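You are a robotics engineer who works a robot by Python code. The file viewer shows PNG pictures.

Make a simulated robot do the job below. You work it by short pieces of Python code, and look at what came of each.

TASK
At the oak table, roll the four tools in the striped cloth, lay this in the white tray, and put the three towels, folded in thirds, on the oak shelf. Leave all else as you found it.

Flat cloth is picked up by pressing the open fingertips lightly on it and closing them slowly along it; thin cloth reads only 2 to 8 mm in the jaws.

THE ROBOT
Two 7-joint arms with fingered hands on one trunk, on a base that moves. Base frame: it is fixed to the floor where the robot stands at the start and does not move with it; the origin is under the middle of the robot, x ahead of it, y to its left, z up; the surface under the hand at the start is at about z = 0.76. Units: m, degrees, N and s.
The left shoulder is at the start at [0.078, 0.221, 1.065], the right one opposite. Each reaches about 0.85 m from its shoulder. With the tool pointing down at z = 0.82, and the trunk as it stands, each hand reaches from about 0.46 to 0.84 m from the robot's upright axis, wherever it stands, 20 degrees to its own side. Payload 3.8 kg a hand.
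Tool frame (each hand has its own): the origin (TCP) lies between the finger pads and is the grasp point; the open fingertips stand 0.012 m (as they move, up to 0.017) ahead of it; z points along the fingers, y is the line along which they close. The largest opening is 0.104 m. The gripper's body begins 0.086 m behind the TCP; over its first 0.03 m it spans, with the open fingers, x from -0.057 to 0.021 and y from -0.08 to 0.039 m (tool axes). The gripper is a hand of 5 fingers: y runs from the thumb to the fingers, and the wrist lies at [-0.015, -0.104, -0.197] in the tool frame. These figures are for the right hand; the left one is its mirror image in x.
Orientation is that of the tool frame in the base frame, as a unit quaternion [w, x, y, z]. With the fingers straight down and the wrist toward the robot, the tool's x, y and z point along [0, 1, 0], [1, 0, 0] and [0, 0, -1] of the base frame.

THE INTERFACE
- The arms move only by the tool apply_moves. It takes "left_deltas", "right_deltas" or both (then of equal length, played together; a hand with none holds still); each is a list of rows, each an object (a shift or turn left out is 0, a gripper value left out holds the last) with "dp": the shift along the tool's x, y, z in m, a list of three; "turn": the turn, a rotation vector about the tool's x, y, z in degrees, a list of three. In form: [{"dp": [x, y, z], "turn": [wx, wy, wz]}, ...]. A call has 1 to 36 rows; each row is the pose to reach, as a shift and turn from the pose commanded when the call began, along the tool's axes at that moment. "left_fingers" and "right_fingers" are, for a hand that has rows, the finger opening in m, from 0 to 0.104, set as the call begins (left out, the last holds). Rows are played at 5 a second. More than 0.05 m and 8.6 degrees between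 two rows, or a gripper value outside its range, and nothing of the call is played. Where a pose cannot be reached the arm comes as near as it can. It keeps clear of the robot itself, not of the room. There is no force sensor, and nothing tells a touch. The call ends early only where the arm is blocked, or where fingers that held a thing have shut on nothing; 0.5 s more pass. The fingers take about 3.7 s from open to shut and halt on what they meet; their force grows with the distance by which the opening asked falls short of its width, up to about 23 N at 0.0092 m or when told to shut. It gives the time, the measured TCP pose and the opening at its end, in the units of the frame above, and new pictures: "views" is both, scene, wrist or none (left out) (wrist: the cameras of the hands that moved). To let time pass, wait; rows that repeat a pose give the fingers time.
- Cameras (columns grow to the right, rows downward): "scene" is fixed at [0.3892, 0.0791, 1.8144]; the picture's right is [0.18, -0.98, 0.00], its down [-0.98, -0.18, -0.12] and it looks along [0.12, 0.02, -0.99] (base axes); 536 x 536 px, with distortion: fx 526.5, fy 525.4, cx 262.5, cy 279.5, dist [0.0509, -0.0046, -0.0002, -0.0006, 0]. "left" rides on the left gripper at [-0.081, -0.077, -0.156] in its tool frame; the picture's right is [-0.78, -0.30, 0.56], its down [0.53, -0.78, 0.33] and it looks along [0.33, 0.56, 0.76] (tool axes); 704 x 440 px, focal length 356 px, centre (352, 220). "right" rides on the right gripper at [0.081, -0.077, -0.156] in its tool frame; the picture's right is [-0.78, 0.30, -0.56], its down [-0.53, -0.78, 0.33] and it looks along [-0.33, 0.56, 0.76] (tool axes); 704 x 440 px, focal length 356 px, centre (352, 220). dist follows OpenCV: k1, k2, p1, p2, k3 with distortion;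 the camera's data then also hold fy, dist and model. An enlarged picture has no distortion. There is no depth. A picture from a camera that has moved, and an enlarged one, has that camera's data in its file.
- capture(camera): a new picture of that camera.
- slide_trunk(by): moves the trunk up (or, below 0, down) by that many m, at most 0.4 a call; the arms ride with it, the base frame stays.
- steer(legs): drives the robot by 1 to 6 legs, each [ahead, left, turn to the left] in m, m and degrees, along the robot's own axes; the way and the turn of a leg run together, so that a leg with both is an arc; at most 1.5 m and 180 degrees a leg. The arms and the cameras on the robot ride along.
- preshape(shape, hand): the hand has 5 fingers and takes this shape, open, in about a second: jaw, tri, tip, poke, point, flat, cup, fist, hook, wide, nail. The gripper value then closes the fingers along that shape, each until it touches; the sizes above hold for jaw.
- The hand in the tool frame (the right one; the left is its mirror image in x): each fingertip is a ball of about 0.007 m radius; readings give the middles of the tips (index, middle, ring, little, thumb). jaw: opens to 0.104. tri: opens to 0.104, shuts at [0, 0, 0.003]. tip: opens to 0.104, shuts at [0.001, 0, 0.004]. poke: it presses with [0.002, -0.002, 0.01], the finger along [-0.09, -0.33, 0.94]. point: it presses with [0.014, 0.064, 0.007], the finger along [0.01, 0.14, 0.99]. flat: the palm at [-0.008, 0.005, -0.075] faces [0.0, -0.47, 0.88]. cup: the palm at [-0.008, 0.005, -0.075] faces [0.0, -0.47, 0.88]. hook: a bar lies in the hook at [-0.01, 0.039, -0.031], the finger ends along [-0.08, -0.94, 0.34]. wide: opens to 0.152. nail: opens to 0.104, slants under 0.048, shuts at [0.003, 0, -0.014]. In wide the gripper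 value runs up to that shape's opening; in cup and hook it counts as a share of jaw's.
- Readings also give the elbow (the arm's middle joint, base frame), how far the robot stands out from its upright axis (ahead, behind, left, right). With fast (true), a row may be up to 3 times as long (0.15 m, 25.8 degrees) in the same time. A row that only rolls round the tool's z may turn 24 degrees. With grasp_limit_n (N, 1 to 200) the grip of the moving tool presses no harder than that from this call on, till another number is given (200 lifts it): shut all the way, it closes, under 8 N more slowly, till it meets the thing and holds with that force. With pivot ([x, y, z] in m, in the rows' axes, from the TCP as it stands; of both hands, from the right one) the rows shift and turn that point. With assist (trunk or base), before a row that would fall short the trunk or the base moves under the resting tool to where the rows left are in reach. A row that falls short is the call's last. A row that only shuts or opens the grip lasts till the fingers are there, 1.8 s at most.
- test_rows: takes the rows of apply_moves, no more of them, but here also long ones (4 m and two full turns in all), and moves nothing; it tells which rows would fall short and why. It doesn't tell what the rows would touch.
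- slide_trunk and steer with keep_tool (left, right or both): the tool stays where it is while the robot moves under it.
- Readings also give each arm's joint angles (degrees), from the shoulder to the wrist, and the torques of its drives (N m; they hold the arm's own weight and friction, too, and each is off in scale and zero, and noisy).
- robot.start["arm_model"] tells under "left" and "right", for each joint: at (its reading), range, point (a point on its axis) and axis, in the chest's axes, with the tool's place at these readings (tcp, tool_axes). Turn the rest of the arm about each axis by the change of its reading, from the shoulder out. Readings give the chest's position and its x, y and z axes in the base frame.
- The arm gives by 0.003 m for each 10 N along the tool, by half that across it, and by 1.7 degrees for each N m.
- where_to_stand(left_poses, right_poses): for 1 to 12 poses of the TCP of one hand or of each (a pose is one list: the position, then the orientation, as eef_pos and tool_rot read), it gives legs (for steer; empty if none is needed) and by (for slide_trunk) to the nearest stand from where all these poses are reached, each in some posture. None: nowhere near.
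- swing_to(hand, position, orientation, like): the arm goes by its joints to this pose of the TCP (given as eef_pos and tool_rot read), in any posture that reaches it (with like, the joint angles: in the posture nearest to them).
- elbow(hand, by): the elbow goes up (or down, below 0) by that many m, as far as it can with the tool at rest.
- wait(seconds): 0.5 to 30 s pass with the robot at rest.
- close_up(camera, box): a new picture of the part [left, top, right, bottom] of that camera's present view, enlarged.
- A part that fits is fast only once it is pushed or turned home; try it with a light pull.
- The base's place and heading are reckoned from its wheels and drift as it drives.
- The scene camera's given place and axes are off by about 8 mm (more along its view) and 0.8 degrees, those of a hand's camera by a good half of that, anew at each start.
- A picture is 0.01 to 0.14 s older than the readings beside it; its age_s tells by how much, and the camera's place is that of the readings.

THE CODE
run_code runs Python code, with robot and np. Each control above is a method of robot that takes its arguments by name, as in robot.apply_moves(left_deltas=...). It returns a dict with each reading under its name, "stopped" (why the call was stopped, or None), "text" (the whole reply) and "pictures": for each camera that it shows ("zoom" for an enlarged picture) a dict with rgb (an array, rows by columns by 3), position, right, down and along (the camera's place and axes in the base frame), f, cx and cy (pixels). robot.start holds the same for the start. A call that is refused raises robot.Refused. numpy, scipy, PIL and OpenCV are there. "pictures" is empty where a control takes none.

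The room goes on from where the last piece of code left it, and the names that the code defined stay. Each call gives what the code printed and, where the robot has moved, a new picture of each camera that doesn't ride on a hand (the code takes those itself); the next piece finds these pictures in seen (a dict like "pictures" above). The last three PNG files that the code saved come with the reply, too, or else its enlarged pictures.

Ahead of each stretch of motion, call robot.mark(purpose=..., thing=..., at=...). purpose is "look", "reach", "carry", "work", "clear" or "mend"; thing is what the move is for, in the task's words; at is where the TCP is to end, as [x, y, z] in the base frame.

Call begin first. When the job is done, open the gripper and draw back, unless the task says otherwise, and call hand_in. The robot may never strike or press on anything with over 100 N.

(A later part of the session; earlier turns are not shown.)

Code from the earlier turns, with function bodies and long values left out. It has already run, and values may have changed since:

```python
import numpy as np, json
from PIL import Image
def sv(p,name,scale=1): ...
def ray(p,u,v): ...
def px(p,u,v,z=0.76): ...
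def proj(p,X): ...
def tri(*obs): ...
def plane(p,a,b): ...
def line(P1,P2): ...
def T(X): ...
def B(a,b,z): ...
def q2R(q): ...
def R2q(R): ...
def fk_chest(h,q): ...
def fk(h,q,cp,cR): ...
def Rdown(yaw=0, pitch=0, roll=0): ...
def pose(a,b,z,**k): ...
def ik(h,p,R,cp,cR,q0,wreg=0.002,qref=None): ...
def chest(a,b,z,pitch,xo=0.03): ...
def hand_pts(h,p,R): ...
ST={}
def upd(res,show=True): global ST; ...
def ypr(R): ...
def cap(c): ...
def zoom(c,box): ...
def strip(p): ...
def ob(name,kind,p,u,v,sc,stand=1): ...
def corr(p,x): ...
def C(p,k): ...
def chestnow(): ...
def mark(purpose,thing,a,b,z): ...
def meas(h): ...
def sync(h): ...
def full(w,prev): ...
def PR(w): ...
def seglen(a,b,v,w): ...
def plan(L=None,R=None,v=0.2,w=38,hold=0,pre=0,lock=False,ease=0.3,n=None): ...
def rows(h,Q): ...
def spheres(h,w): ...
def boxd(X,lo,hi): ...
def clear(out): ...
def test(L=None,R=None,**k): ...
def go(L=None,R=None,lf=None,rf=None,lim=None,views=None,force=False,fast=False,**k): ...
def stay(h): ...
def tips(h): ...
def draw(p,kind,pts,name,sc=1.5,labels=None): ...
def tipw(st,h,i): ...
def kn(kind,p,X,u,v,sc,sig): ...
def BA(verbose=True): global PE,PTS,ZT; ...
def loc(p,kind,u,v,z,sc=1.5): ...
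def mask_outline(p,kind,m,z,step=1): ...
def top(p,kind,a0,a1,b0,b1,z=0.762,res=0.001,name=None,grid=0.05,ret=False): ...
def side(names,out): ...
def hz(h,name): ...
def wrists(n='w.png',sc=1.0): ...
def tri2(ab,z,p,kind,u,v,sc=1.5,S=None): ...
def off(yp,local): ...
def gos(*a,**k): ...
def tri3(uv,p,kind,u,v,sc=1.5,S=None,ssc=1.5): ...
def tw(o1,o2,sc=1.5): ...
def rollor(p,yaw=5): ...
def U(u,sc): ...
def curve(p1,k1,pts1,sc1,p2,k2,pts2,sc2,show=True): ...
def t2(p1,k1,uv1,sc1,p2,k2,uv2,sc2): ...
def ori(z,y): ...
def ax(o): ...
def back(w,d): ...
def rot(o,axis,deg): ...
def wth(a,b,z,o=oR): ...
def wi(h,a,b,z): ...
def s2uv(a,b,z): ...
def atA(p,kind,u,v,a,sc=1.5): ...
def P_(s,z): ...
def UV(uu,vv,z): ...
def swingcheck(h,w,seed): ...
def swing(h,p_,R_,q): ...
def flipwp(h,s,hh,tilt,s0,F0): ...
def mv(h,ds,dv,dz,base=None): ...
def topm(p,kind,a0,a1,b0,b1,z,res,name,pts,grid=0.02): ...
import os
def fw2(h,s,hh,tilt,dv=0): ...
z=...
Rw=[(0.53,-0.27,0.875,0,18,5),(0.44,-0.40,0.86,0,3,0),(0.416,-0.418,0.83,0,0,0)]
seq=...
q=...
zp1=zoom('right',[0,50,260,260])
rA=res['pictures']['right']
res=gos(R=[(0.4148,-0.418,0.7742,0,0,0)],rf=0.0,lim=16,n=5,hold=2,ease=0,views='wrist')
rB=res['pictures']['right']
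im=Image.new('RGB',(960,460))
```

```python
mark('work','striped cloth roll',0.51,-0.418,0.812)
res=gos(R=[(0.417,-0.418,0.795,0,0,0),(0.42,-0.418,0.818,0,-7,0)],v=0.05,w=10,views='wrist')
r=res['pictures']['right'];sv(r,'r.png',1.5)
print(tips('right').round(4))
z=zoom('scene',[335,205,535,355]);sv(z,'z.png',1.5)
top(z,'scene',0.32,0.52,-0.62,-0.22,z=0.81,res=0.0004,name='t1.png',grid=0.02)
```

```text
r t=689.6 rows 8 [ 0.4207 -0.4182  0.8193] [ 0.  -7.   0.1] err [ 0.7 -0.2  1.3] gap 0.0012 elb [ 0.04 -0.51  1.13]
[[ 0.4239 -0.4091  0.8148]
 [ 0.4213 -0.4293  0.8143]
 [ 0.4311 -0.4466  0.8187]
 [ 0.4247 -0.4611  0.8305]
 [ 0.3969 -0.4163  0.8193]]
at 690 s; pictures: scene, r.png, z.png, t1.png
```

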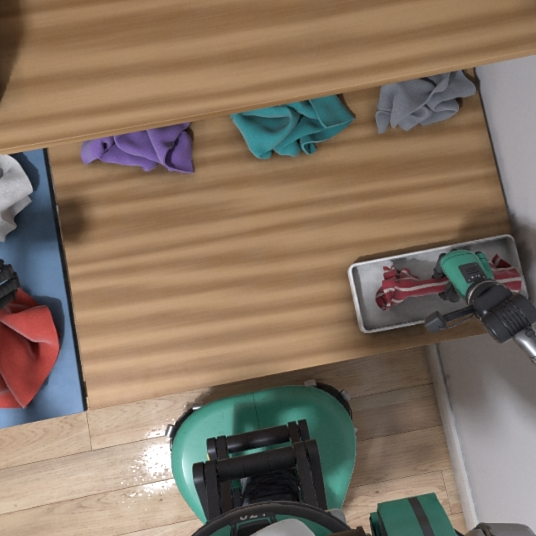

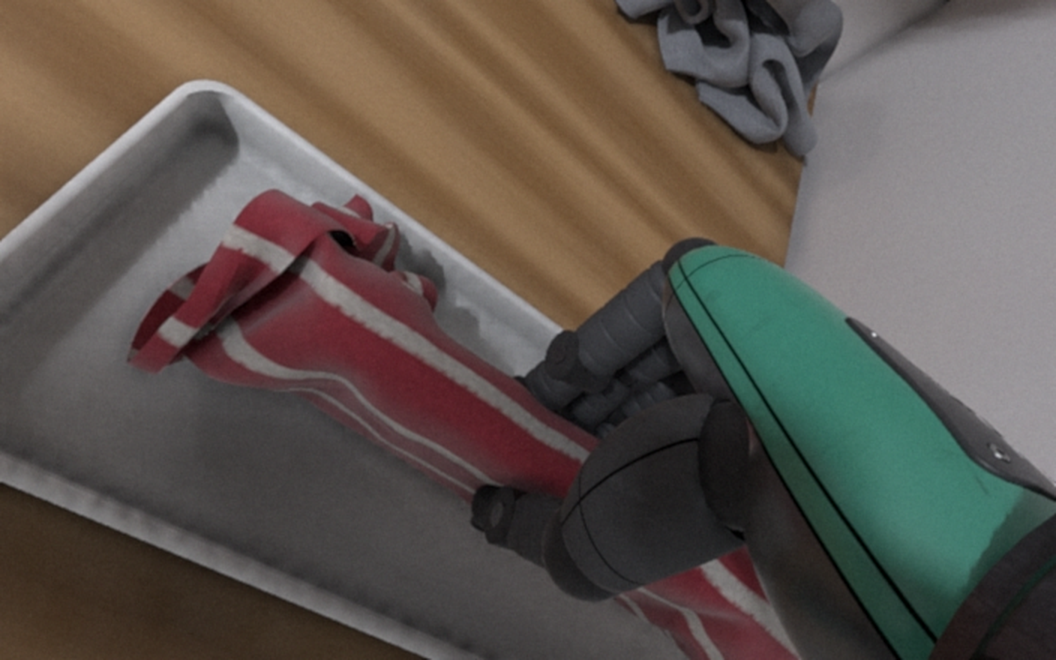

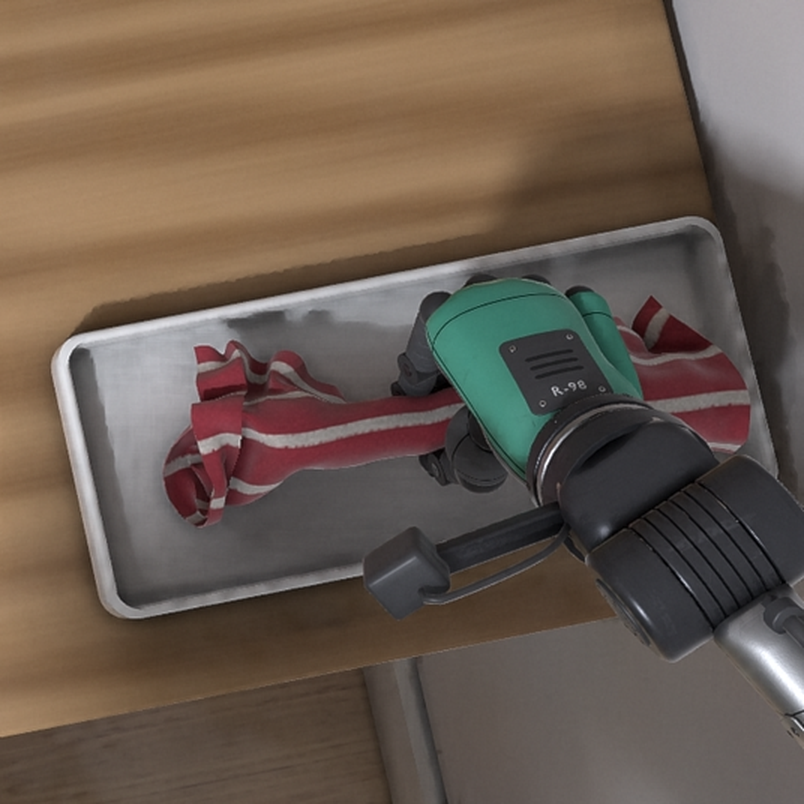

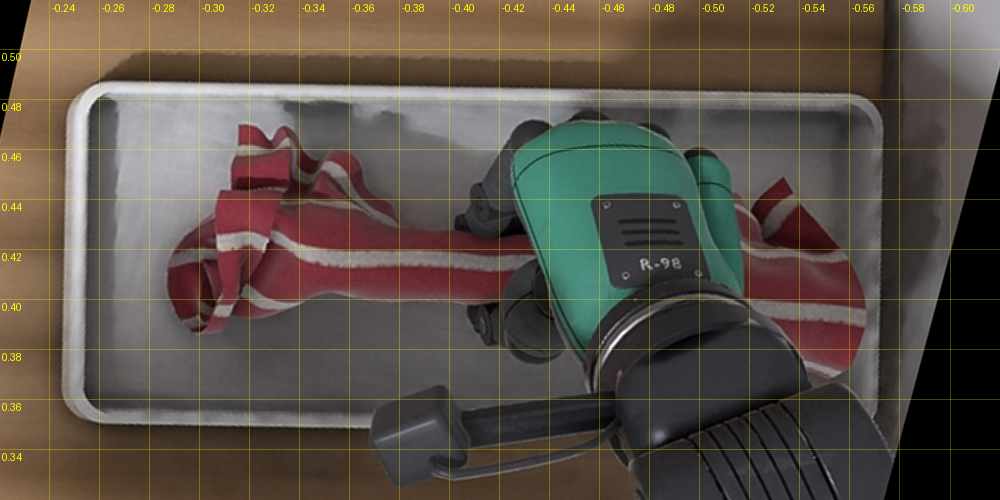

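```python
print(curve(z,'scene',[(280,440),(330,437),(380,423),(430,410)],1.5,r,'right',[(305,268),(350,302),(410,335),(480,385),(540,432),(585,456)],1.5))
for a_ in (0.396,0.400,0.404):
    print(a_,[atA(r,'right',u_,v__,a_).round(3) for u_,v__ in [(420,450),(415,462),(410,468)]])
print(t2(z,'scene',(195,347),1.5,r,'right',(357,196),1.5))
r1=zoom('right',[70,110,370,370]);sv(r1,'r1.png',1.5)
l=cap('left');l1=zoom('left',[200,0,500,150]);sv(l1,'l1.png',1.4)
print(T(r['position']))
```

```text
(280, 440) [ 0.4172 -0.3324  0.8558] 0.0 [323. 282.]
(330, 437) [ 0.4136 -0.3521  0.8646] 0.0 [398. 328.]
(380, 423) [ 0.4153 -0.3777  0.8573] 0.0 [474. 381.]
(430, 410) [ 0.4167 -0.4047  0.8472] 0.0 [534. 427.]
[[ 0.4172 -0.3324  0.8558]
 [ 0.4136 -0.3521  0.8646]
 [ 0.4153 -0.3777  0.8573]
 [ 0.4167 -0.4047  0.8472]]
0.396 [array([ 0.396, -0.378,  0.841]), array([ 0.396, -0.383,  0.823]), array([ 0.396, -0.387,  0.811])]
0.4 [array([ 0.4  , -0.383,  0.823]), array([ 0.4  , -0.39 ,  0.803]), array([ 0.4  , -0.393,  0.788])]
0.404 [array([ 0.404, -0.389,  0.804]), array([ 0.404, -0.396,  0.782]), array([ 0.404, -0.4  ,  0.766])]
(array([ 0.4727, -0.3215,  0.8016]), 0.0039)
[ 0.3629 -0.3369  0.9833]
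at 692 s; pictures: r1.png, l1.png
```

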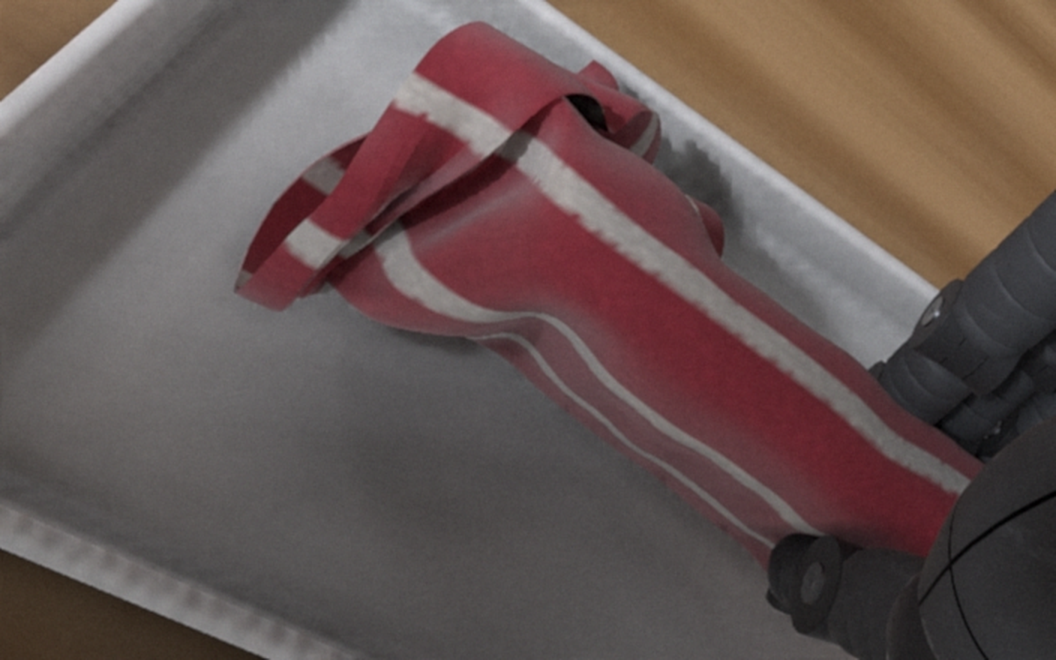

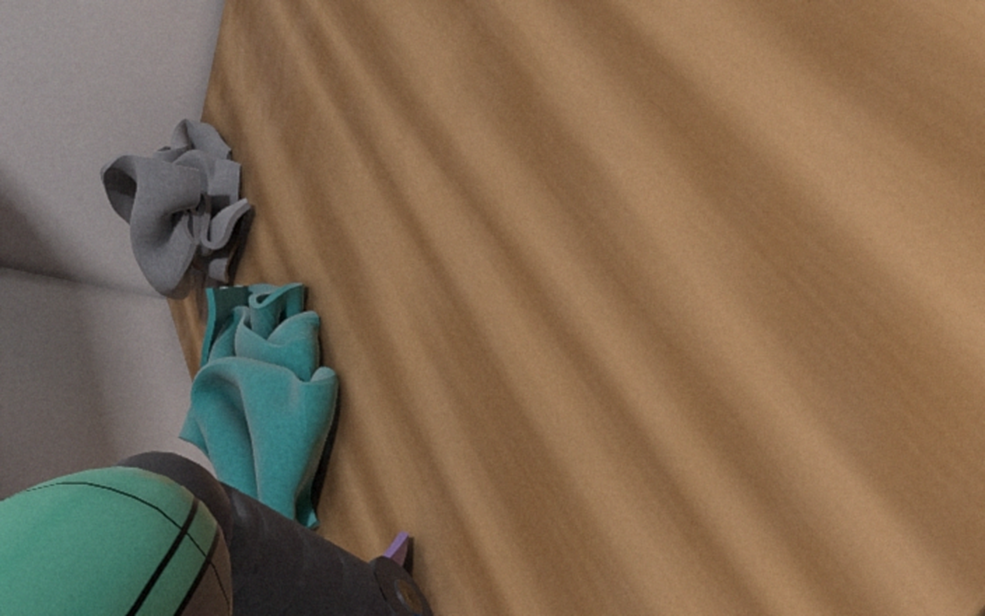

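```python
mark('carry','striped cloth roll',0.426,-0.416,0.786)
res=gos(R=[(0.404,-0.416,0.815,0,-7,0),(0.398,-0.416,0.805,0,-7,0),(0.403,-0.416,0.797,0,-8,0),(0.415,-0.416,0.792,0,-9,0),(0.426,-0.416,0.786,0,-10,0)],v=0.035,views='wrist')
r=res['pictures']['right'];sv(r,'r.png',1.5)
print(tips('right').round(4))
z=zoom('scene',[335,205,535,355]);sv(z,'z.png',1.5)
top(z,'scene',0.32,0.52,-0.62,-0.22,z=0.785,res=0.0004,name='t1.png',grid=0.02)
```

```text
r t=694.5 rows 11 [ 0.4269 -0.4159  0.7878] [-0.  -9.9 -0.1] err [0.9 0.1 1.8] gap 0.0016 elb [ 0.06 -0.51  1.12]
[[ 0.4307 -0.4137  0.7833]
 [ 0.4272 -0.427   0.7828]
 [ 0.4284 -0.4429  0.7886]
 [ 0.4306 -0.4591  0.7992]
 [ 0.4053 -0.4146  0.7891]]
at 695 s; pictures: scene, r.png, z.png, t1.png
```

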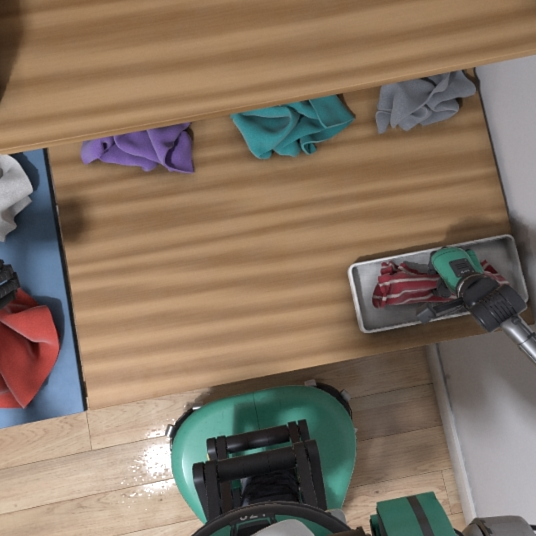

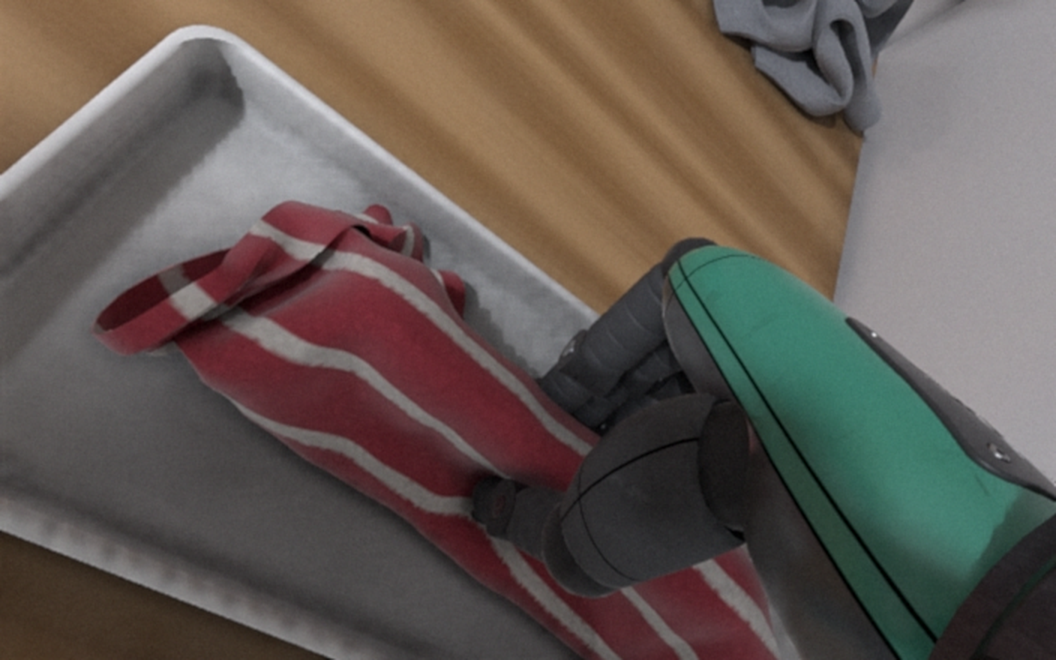

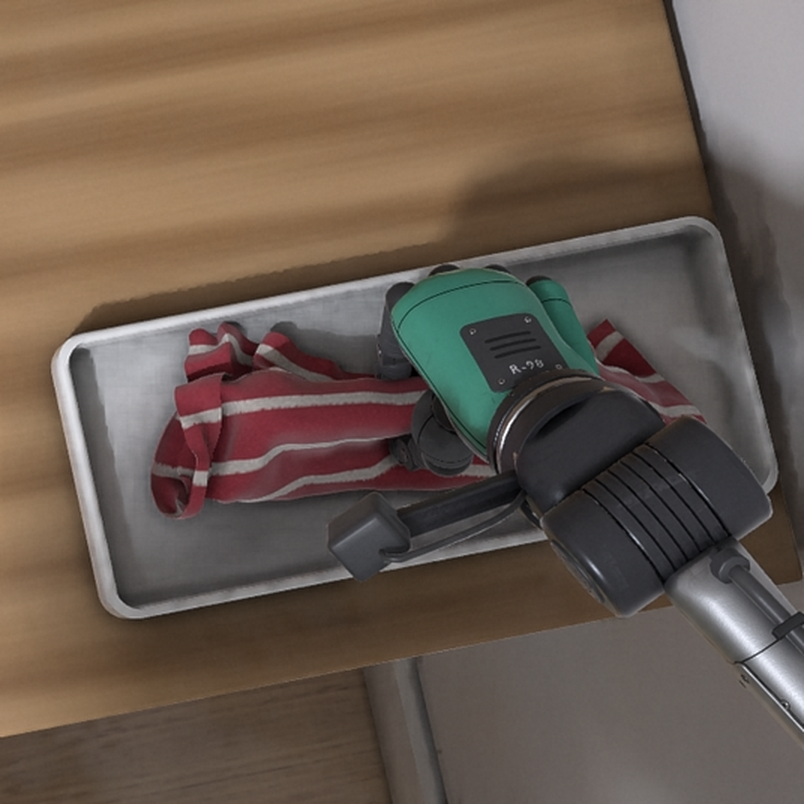

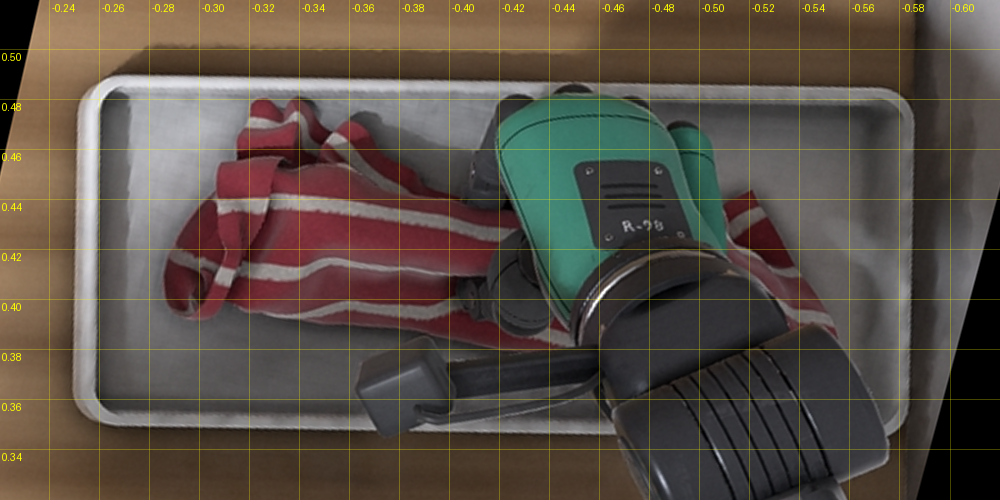

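```python
mark('clear','striped cloth roll',0.47,-0.36,0.885)
res=gos(R=[(0.423,-0.416,0.786,0,-8,0)],rf=0.056,n=9,ease=0,views='wrist')
r=res['pictures']['right'];sv(r,'r.png',1.5)
print(tips('right').round(4))
z=zoom('scene',[335,205,535,355]);sv(z,'z.png',1.5)
```

```text
r t=696.5 rows 9 [ 0.4243 -0.4164  0.7869] [ 0.1 -7.9  0. ] err [ 1.3 -0.4  0.9] gap 0.0544 elb [ 0.05 -0.52  1.12]
[[ 0.4583 -0.4107  0.7775]
 [ 0.4583 -0.4276  0.7782]
 [ 0.4599 -0.4439  0.7825]
 [ 0.4631 -0.4589  0.7932]
 [ 0.3875 -0.417   0.7888]]
at 697 s; pictures: scene, r.png, z.png
```

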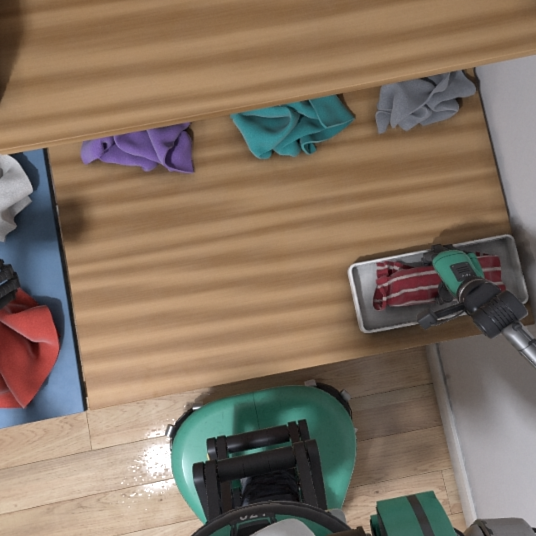

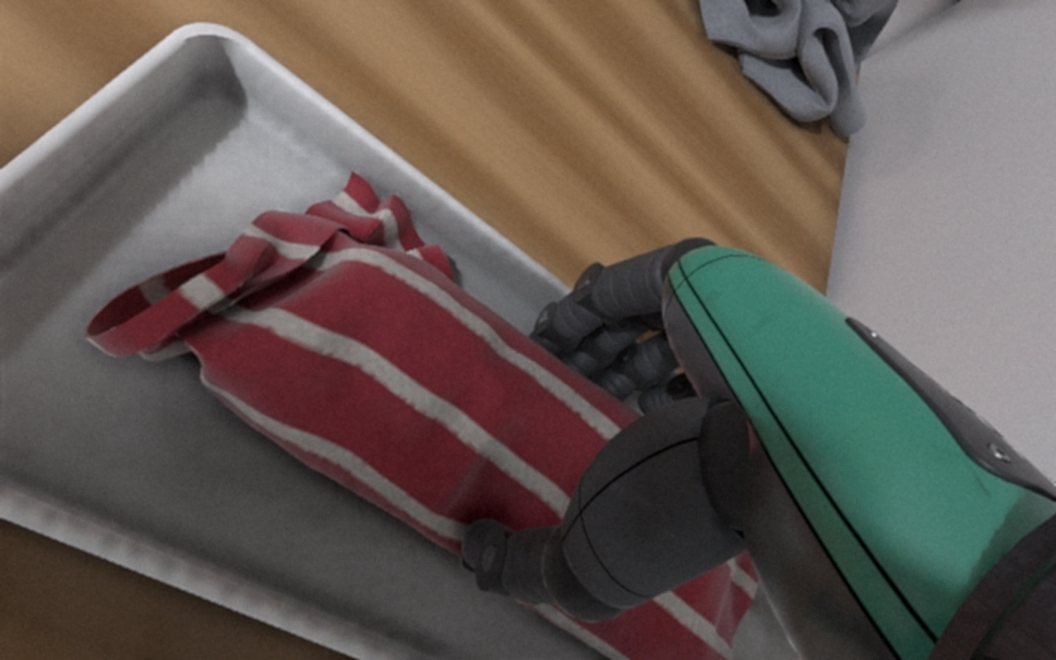

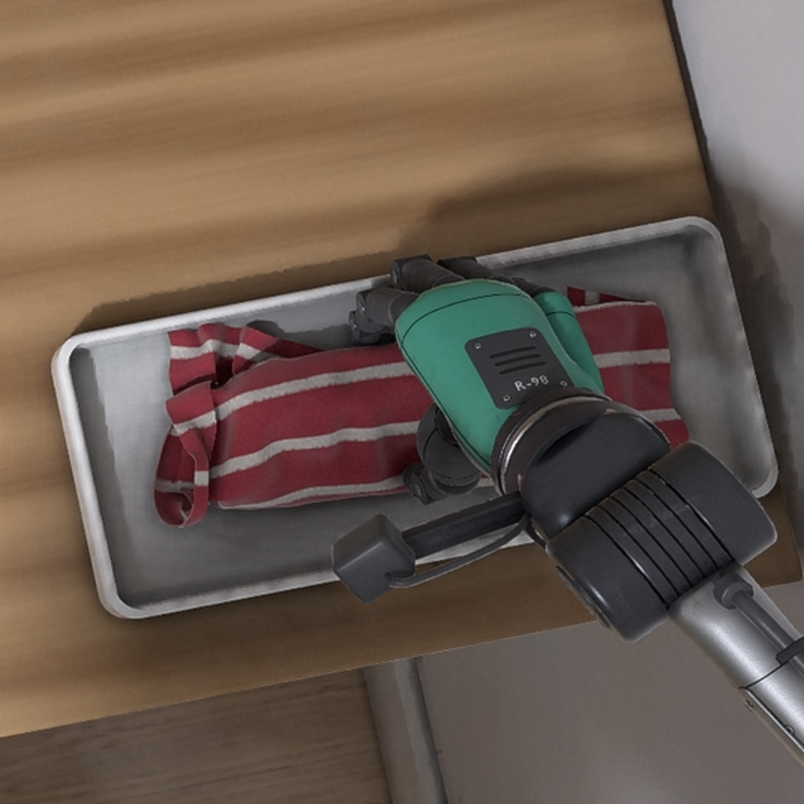

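```python
topm(z,'scene',0.32,0.52,-0.62,-0.22,0.78,0.0004,'t1.png',tips('right')+np.array([0.003,0.004,0]))
z2=zoom('scene',[400,235,460,295]);sv(z2,'z2.png',1.2)
```

```text
at 697 s; pictures: t1.png, z2.png
```

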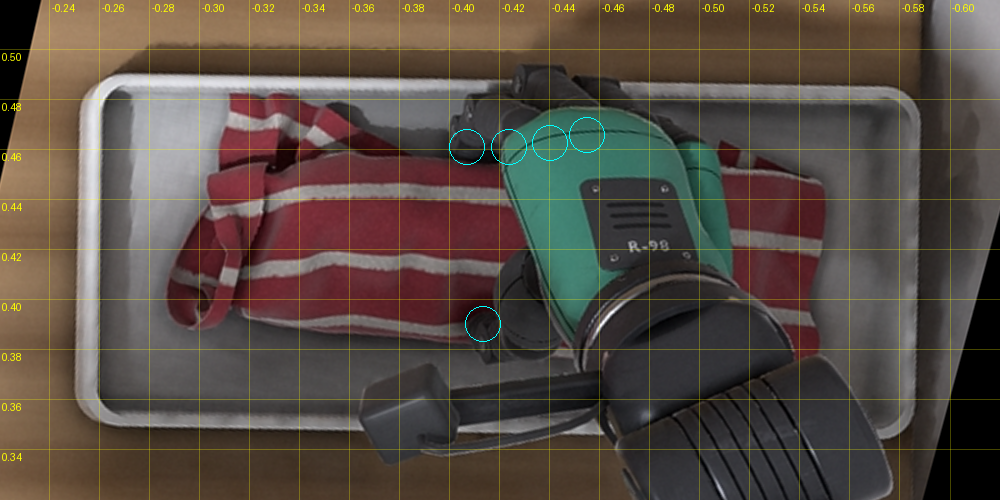

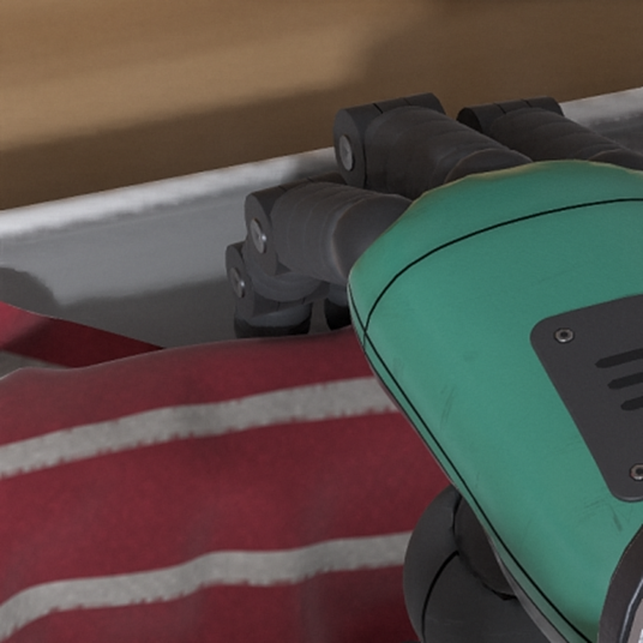

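```python
res=gos(R=[(0.427,-0.416,0.793,0,-7,0),(0.432,-0.416,0.825,0,-3,0),(0.46,-0.385,0.87,0,8,0),(0.54,-0.25,0.885,0,20,5),(0.62,-0.13,0.865,0,32,12)],v=0.15,ease=0.6,views='wrist')
r=res['pictures']['right'];sv(r,'r.png',1.5)
z=zoom('scene',[335,205,535,355]);sv(z,'z.png',1.5)
top(z,'scene',0.32,0.52,-0.62,-0.22,z=0.78,res=0.0004,name='t1.png',grid=0.02)
```

```text
r t=700.5 rows 17 [ 0.6202 -0.1296  0.8654] [ 0.3 32.  11.7] err [0.2 0.4 0.4] gap 0.0544 elb [ 0.24 -0.44  1.03]
at 701 s; pictures: scene, r.png, z.png, t1.png
```

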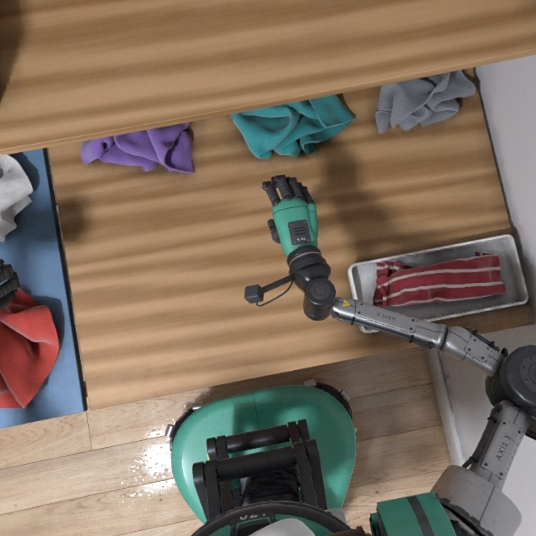

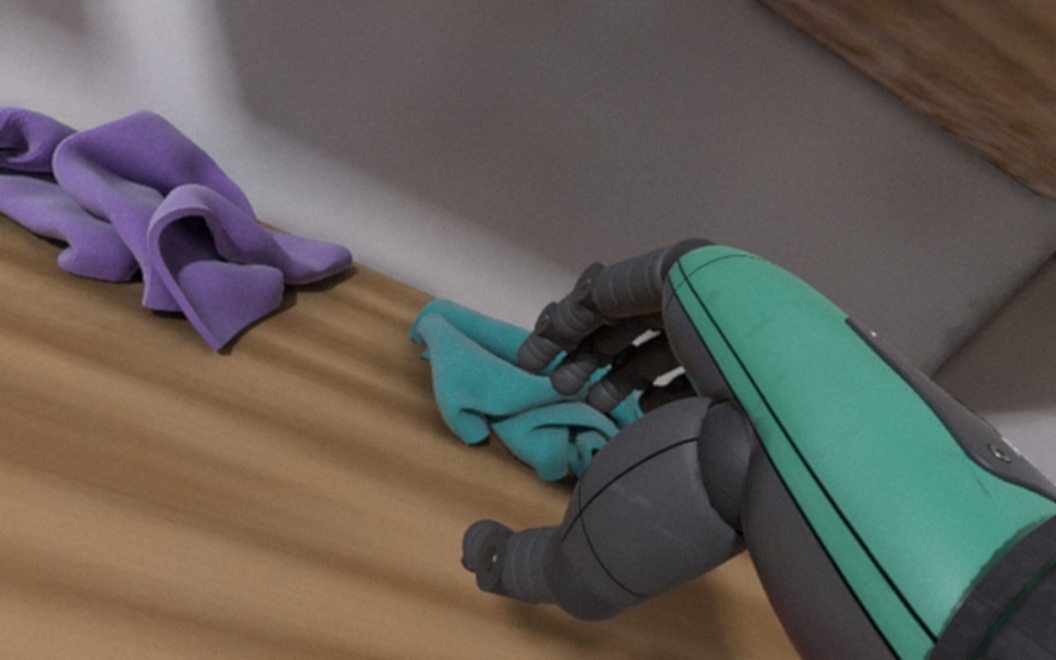

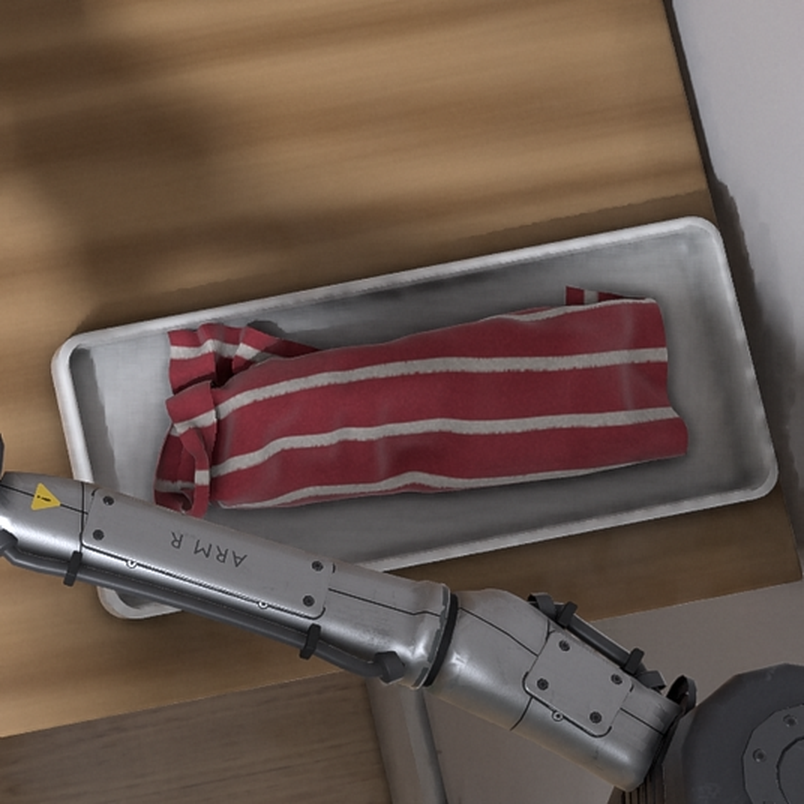

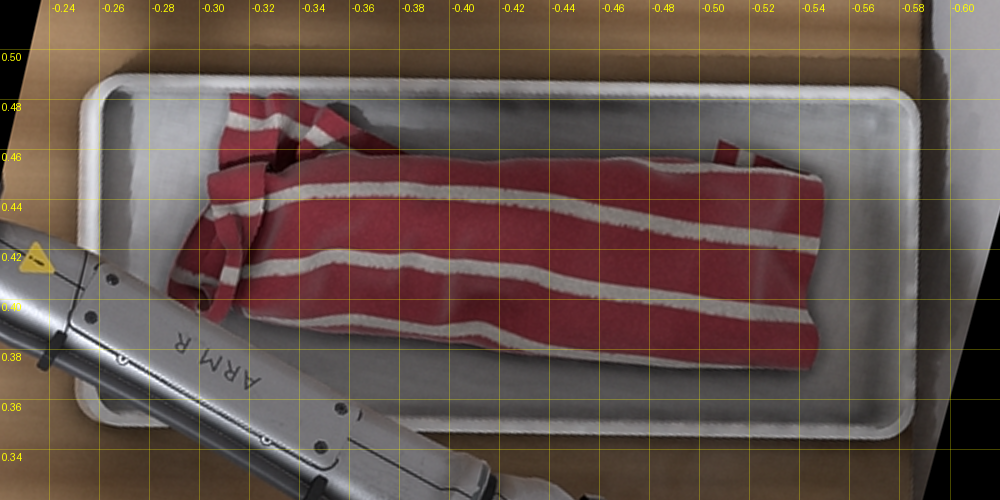

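```python
zs=zoom('scene',[130,110,210,190]);sv(zs,'zs.png',1.4)
zp=zoom('right',[40,100,240,260]);sv(zp,'zp.png',1.4)
GP=(0.760,0.024,0.787,0,42,20)
t=test(R=[(0.68,-0.03,0.83,0,40,18),(0.715,0.018,0.80,0,42,20),GP])
print({k:v for k,v in ST.items() if 'stand' in k or 'chest' in k or 'base' in k or 'trunk' in k})
```

```text
8 rows {'shelf': 0.136, 'wall': 0.108, 'hands': 0.19}
every row is in reach
right fingertips at the last pose, as now bent (base frame): [[0.727, 0.307, 0.81], [0.733, 0.292, 0.804], [0.737, 0.275, 0.801], [0.737, 0.256, 0.805], [0.674, 0.297, 0.764]]
{'trunk travel left (down, up)': [-0.193, 0.263], 'stands out': [0.67, 0.36, 0.54, 0.5], 'chest position': [0.0214, 0.0083, 1.1182], 'chest axes': [[0.9187, 0.3506, -0.1818], [-0.3566, 0.9343, -0.0001], [0.1698, 0.0649, 0.9833]]}
at 701 s; pictures: scene, zs.png, zp.png
```

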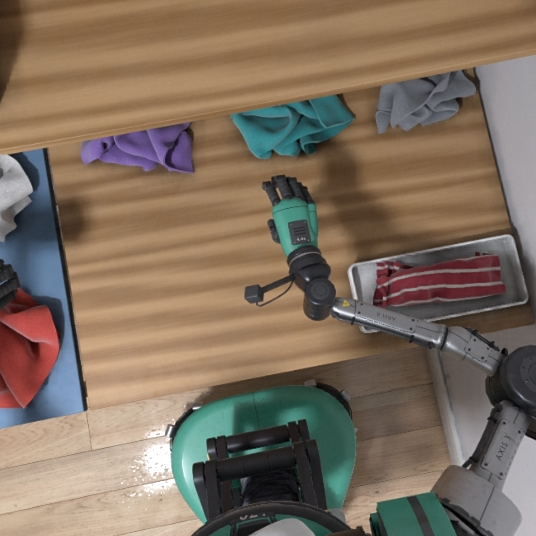

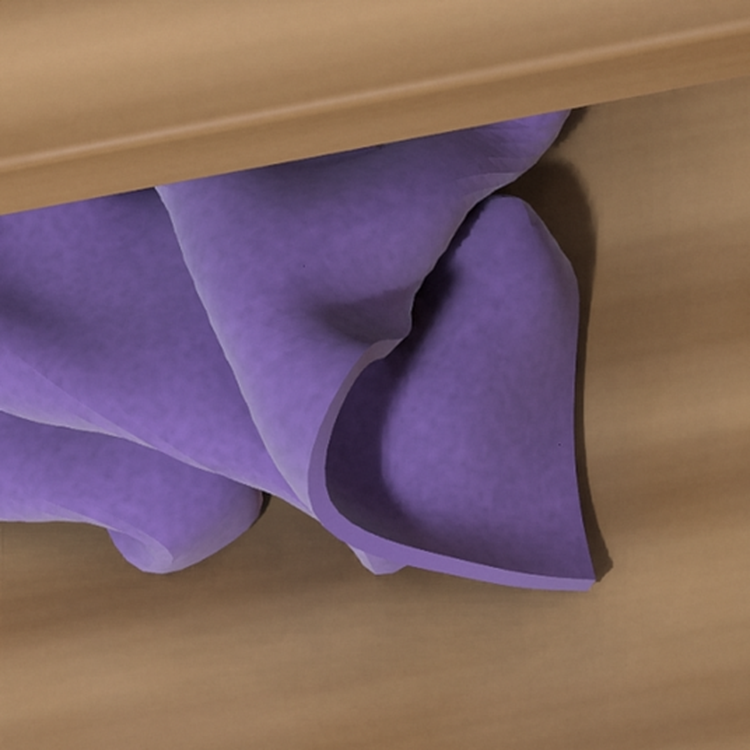

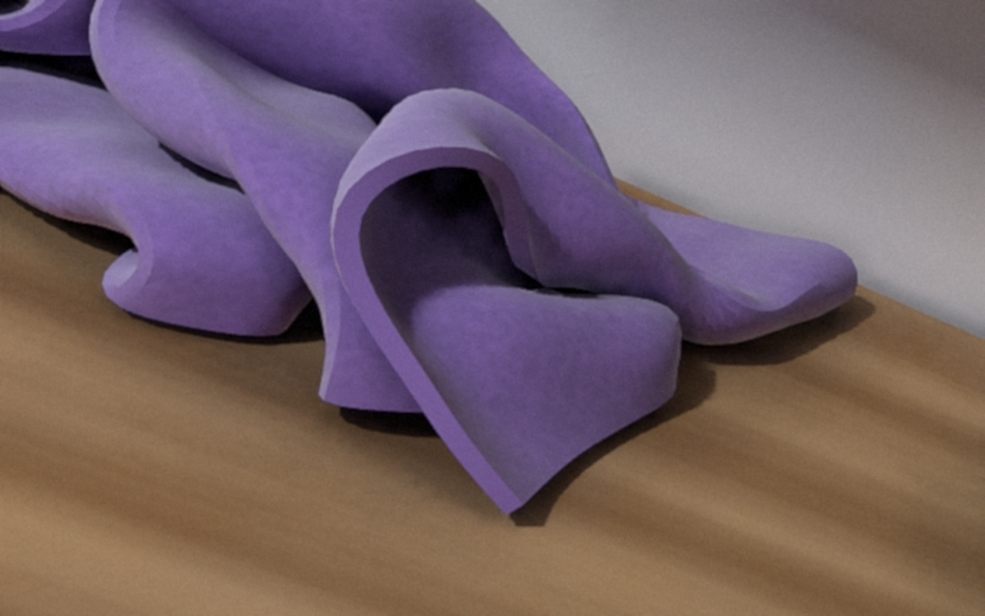

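```python
print('tip',t2(zs,'scene',(594,585),1.4,zp,'right',(516,510),1.4))
print('corner2',t2(zs,'scene',(377,573),1.4,zp,'right',(322,398),1.4))
print('near edge');curve(zp,'right',[(470,458),(425,398),(380,335),(352,270),(350,210),(400,165),(470,155)],1.4,zs,'scene',[(594,585),(520,580),(440,565),(370,545),(330,515),(318,470),(330,410),(360,365),(395,345)],1.4)
print('side edge');curve(zp,'right',[(560,468),(610,435),(660,405)],1.4,zs,'scene',[(594,580),(580,500),(575,420),(578,340),(575,280)],1.4)
def tipsat(h,w,g):
    o=(g+0.014)/2
    loc_=np.array([[0.006,o,0.004],[-0.011,o,0.004],[-0.028,o,0.0],[-0.043,o,-0.013],[0,-o,0.003]])*[1 if h=='right' else -1,1,1]
    return np.array([np.array(w[:3])+off(w[3:],x) for x in loc_])
print(tipsat('right',GP,0.036).round(3),tipsat('right',GP,0.004).round(3))
```

```text
tip (array([0.7471, 0.0095, 0.7593]), 0.0003)
corner2 (array([0.7589, 0.0562, 0.7614]), 0.0003)
near edge
(470, 458) [0.7474 0.021  0.7683] 0.0 [538. 581.]
(425, 398) [0.7489 0.033  0.778 ] 0.0 [476. 572.]
(380, 335) [0.7521 0.0453 0.7869] 0.0 [410. 557.]
(352, 270) [0.7549 0.0541 0.7978] 0.0 [359. 536.]
(350, 210) [0.7548 0.0566 0.8112] 0.0 [335. 519.]
(400, 165) [0.736  0.0418 0.8352] 0.0 [401. 554.]
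(470, 155) [0.7244 0.0262 0.8488] 0.0 [476. 572.]
side edge
(560, 468) [0.7699 0.0088 0.7577] 0.0 [579. 488.]
(610, 435) [0.7922 0.0054 0.7564] 0.0 [576. 392.]
(660, 405) [0.816 0.001 0.755] 0.0 [575. 289.]
[[ 0.781  0.025  0.802]
 [ 0.781  0.009  0.796]
 [ 0.779 -0.008  0.793]
 [ 0.77  -0.025  0.797]
 [ 0.743  0.03   0.769]] [[ 0.769  0.029  0.792]
 [ 0.769  0.013  0.786]
 [ 0.767 -0.004  0.783]
 [ 0.758 -0.022  0.787]
 [ 0.755  0.027  0.779]]
at 701 s; pictures: none, as the robot has not moved
```

```python
mark('reach','purple towel',0.760,0.024,0.787)
res=gos(R=[(0.675,-0.035,0.835,0,39,17),(0.712,0.020,0.80,0,42,20)],rf=0.036,v=0.15,views='wrist')
r=res['pictures']['right'];sv(r,'r.png',1.5)
zq=zoom('right',[220,140,460,380]);sv(zq,'zq.png',1.5)
print(tips('right').round(3))
```

```text
r t=702.5 rows 8 [0.7121 0.0204 0.8007] [ 0.2 42.2 20. ] err [0.1 0.4 0.7] gap 0.0356 elb [ 0.31 -0.27  0.96]
[[ 0.734  0.021  0.816]
 [ 0.734  0.005  0.81 ]
 [ 0.731 -0.012  0.808]
 [ 0.725 -0.028  0.812]
 [ 0.695  0.027  0.782]]
at 703 s; pictures: scene, r.png, zq.png
```

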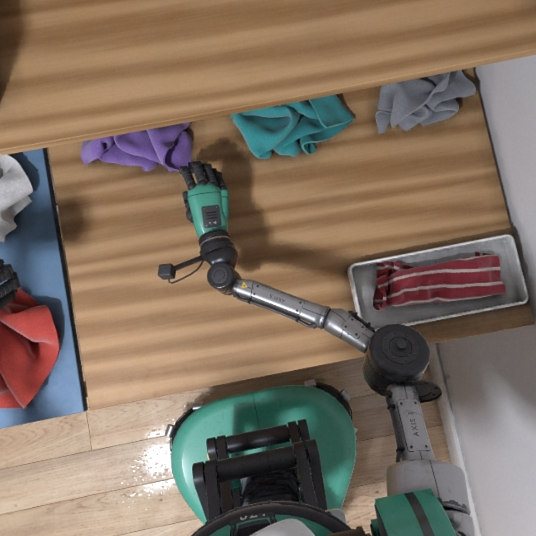

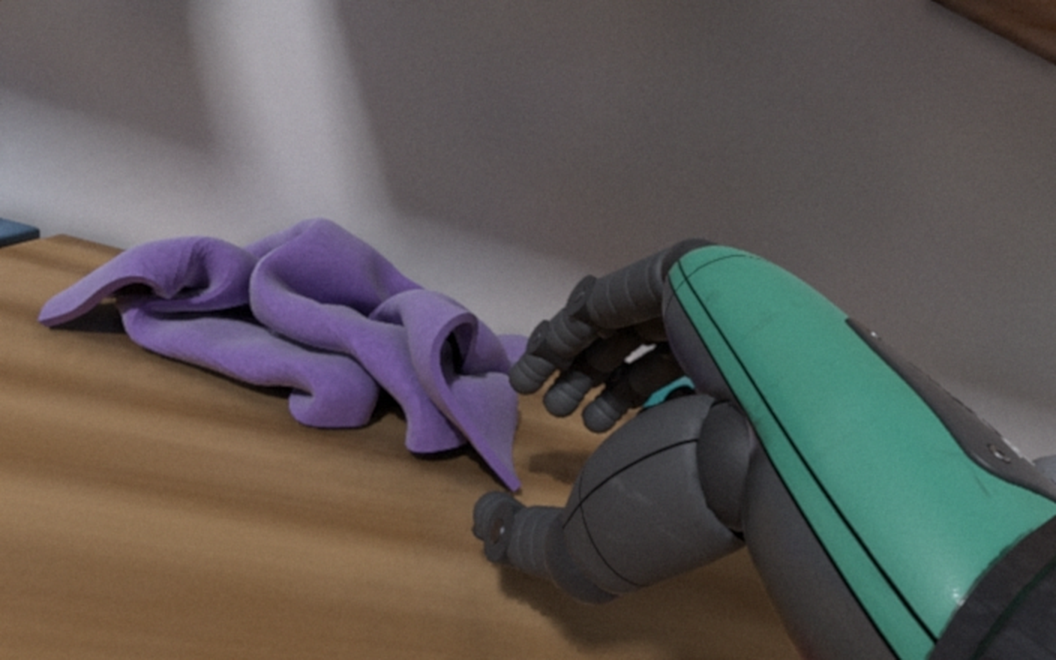

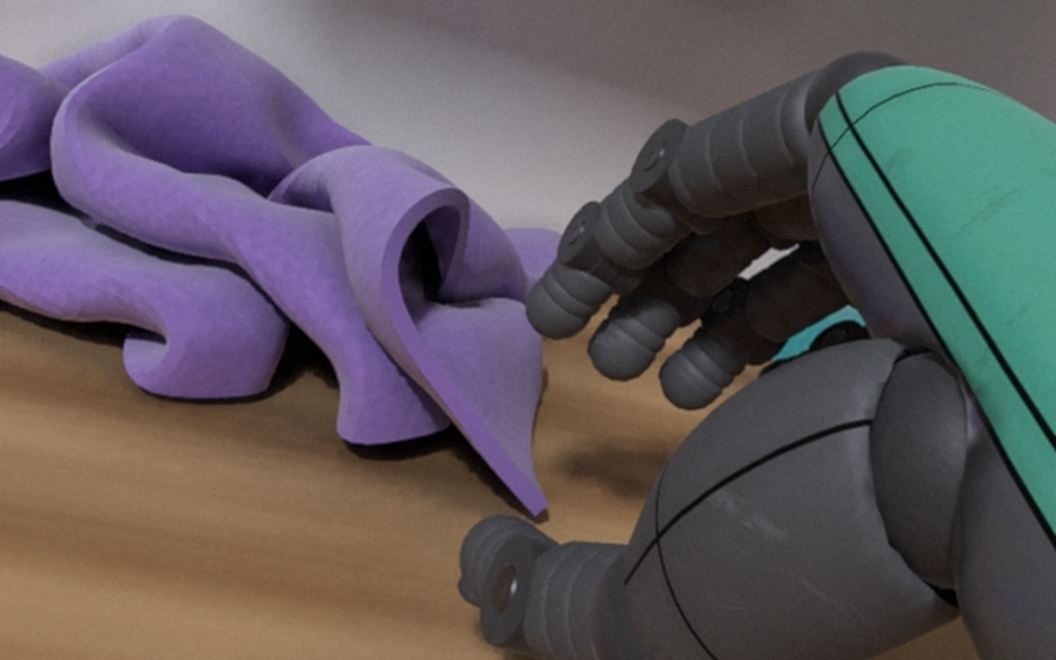

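```python
print('tip',t2(zq,'right',(542,513),1.5,zp,'right',(516,510),1.4),t2(zq,'right',(542,513),1.5,zs,'scene',(594,585),1.4))
print('c2',t2(zq,'right',(345,440),1.5,zp,'right',(322,398),1.4))
curve(zp,'right',[(470,458),(425,398),(380,335),(352,270),(350,210),(400,165),(470,155)],1.4,zq,'right',[(542,513),(500,460),(455,405),(415,350),(392,300),(392,255),(410,215),(440,196),(462,200)],1.5)
tp=[B(*x) for x in tips('right')]
draw(zq,'right',tp+[B(*x) for x in tipsat('right',GP,0.036)],'zq2.png',1.5,labels=list('imrlt')+list('IMRLT'))
```

```text
tip (array([0.7403, 0.0074, 0.7631]), 0.0013) (array([0.7457, 0.0076, 0.7593]), 0.0025)
c2 (array([0.7545, 0.0548, 0.7635]), 0.0009)
(470, 458) [0.7432 0.0197 0.7714] 0.0 [501. 462.]
(425, 398) [0.7451 0.0316 0.7807] 0.0001 [462. 414.]
(380, 335) [0.7469 0.0433 0.7905] 0.0 [424. 362.]
(352, 270) [0.7506 0.0523 0.8004] 0.0001 [396. 308.]
(350, 210) [0.7534 0.056  0.8119] 0.0001 [393. 253.]
(400, 165) [0.7587 0.051  0.8232] 0.0 [428. 204.]
(470, 155) [0.7796 0.0463 0.82  ] 0.001 [440. 196.]
at 703 s; pictures: zq2.png
```

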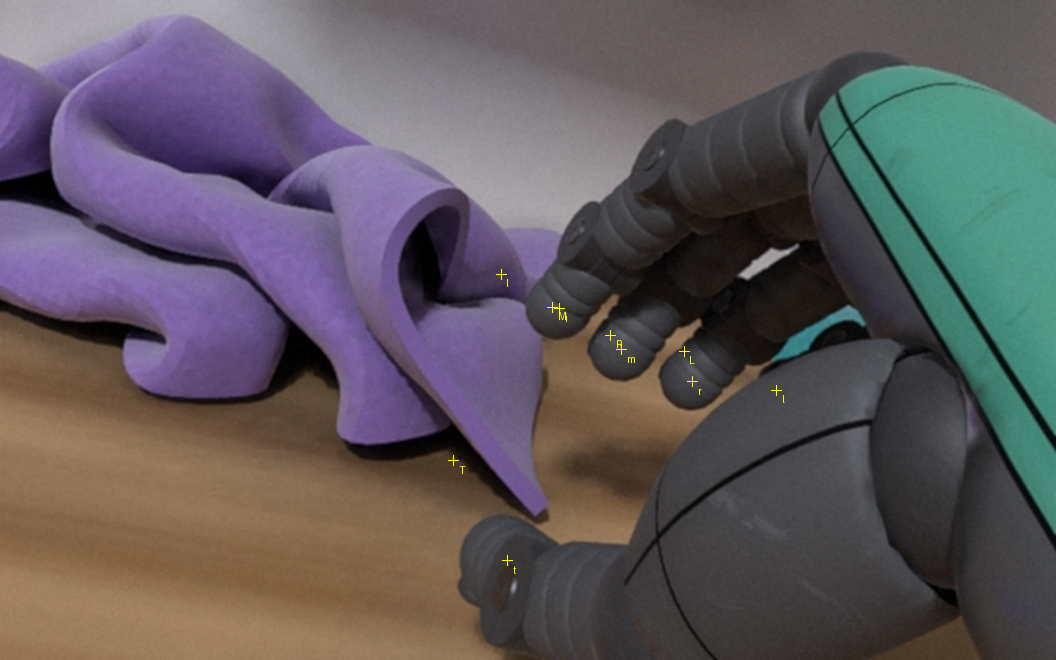

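```python
GP=(0.764,0.023,0.787,0,42,27)
print(tipsat('right',GP,0.036).round(3))
res=gos(R=[(0.742,0.024,0.789,0,42,25),GP],v=0.06,views='wrist')
r=res['pictures']['right']
zq=zoom('right',[220,140,460,380]);sv(zq,'zq.png',1.5)
print(tips('right').round(3))
```

```text
[[ 0.785  0.022  0.802]
 [ 0.785  0.007  0.794]
 [ 0.783 -0.01   0.789]
 [ 0.774 -0.027  0.791]
 [ 0.747  0.032  0.77 ]]
  r t=704.5 rows 7 [0.7644 0.0239 0.7882] [ 0.4 42.2 26.7] err [0.4 0.9 1.2] gap 0.0356 elb [ 0.31 -0.22  0.96]
[[ 0.786  0.023  0.803]
 [ 0.786  0.008  0.795]
 [ 0.783 -0.009  0.791]
 [ 0.777 -0.026  0.794]
 [ 0.747  0.032  0.77 ]]
at 705 s; pictures: scene, zq.png
```

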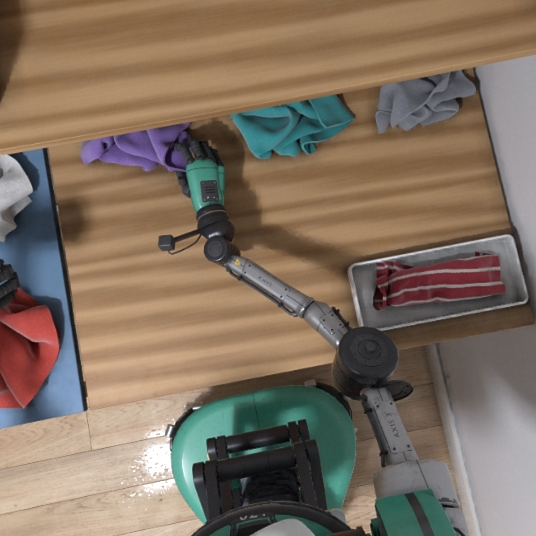

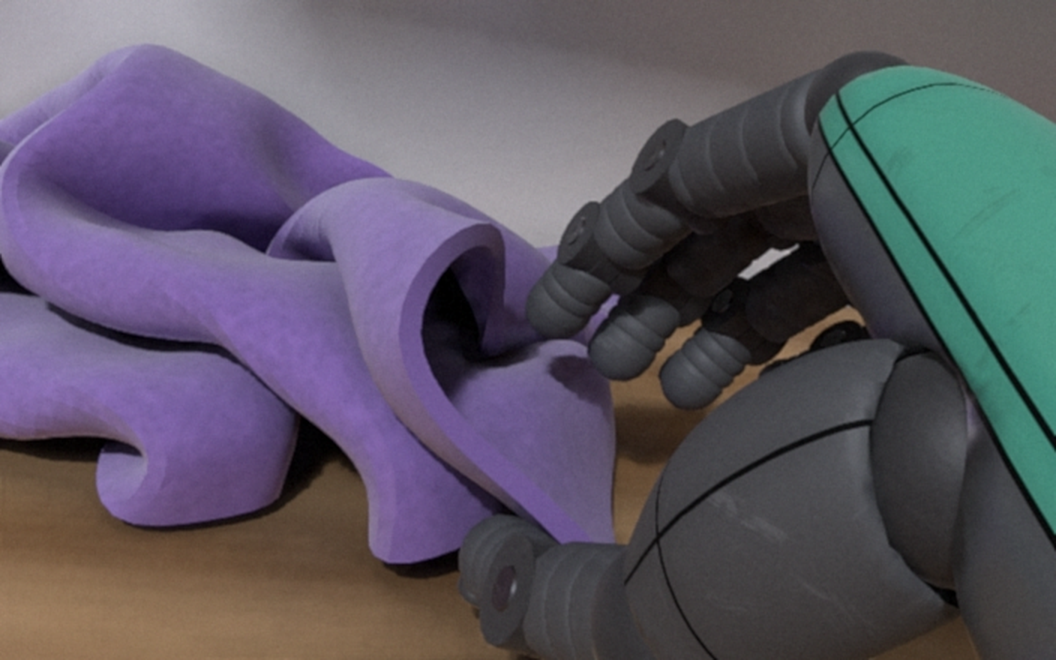

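```python
zs=zoom('scene',[150,125,220,195]);sv(zs,'zs.png',1.4)
l=cap('left');sv(l,'l.png',1.5)
```

```text
at 705 s; pictures: zs.png, l.png
```

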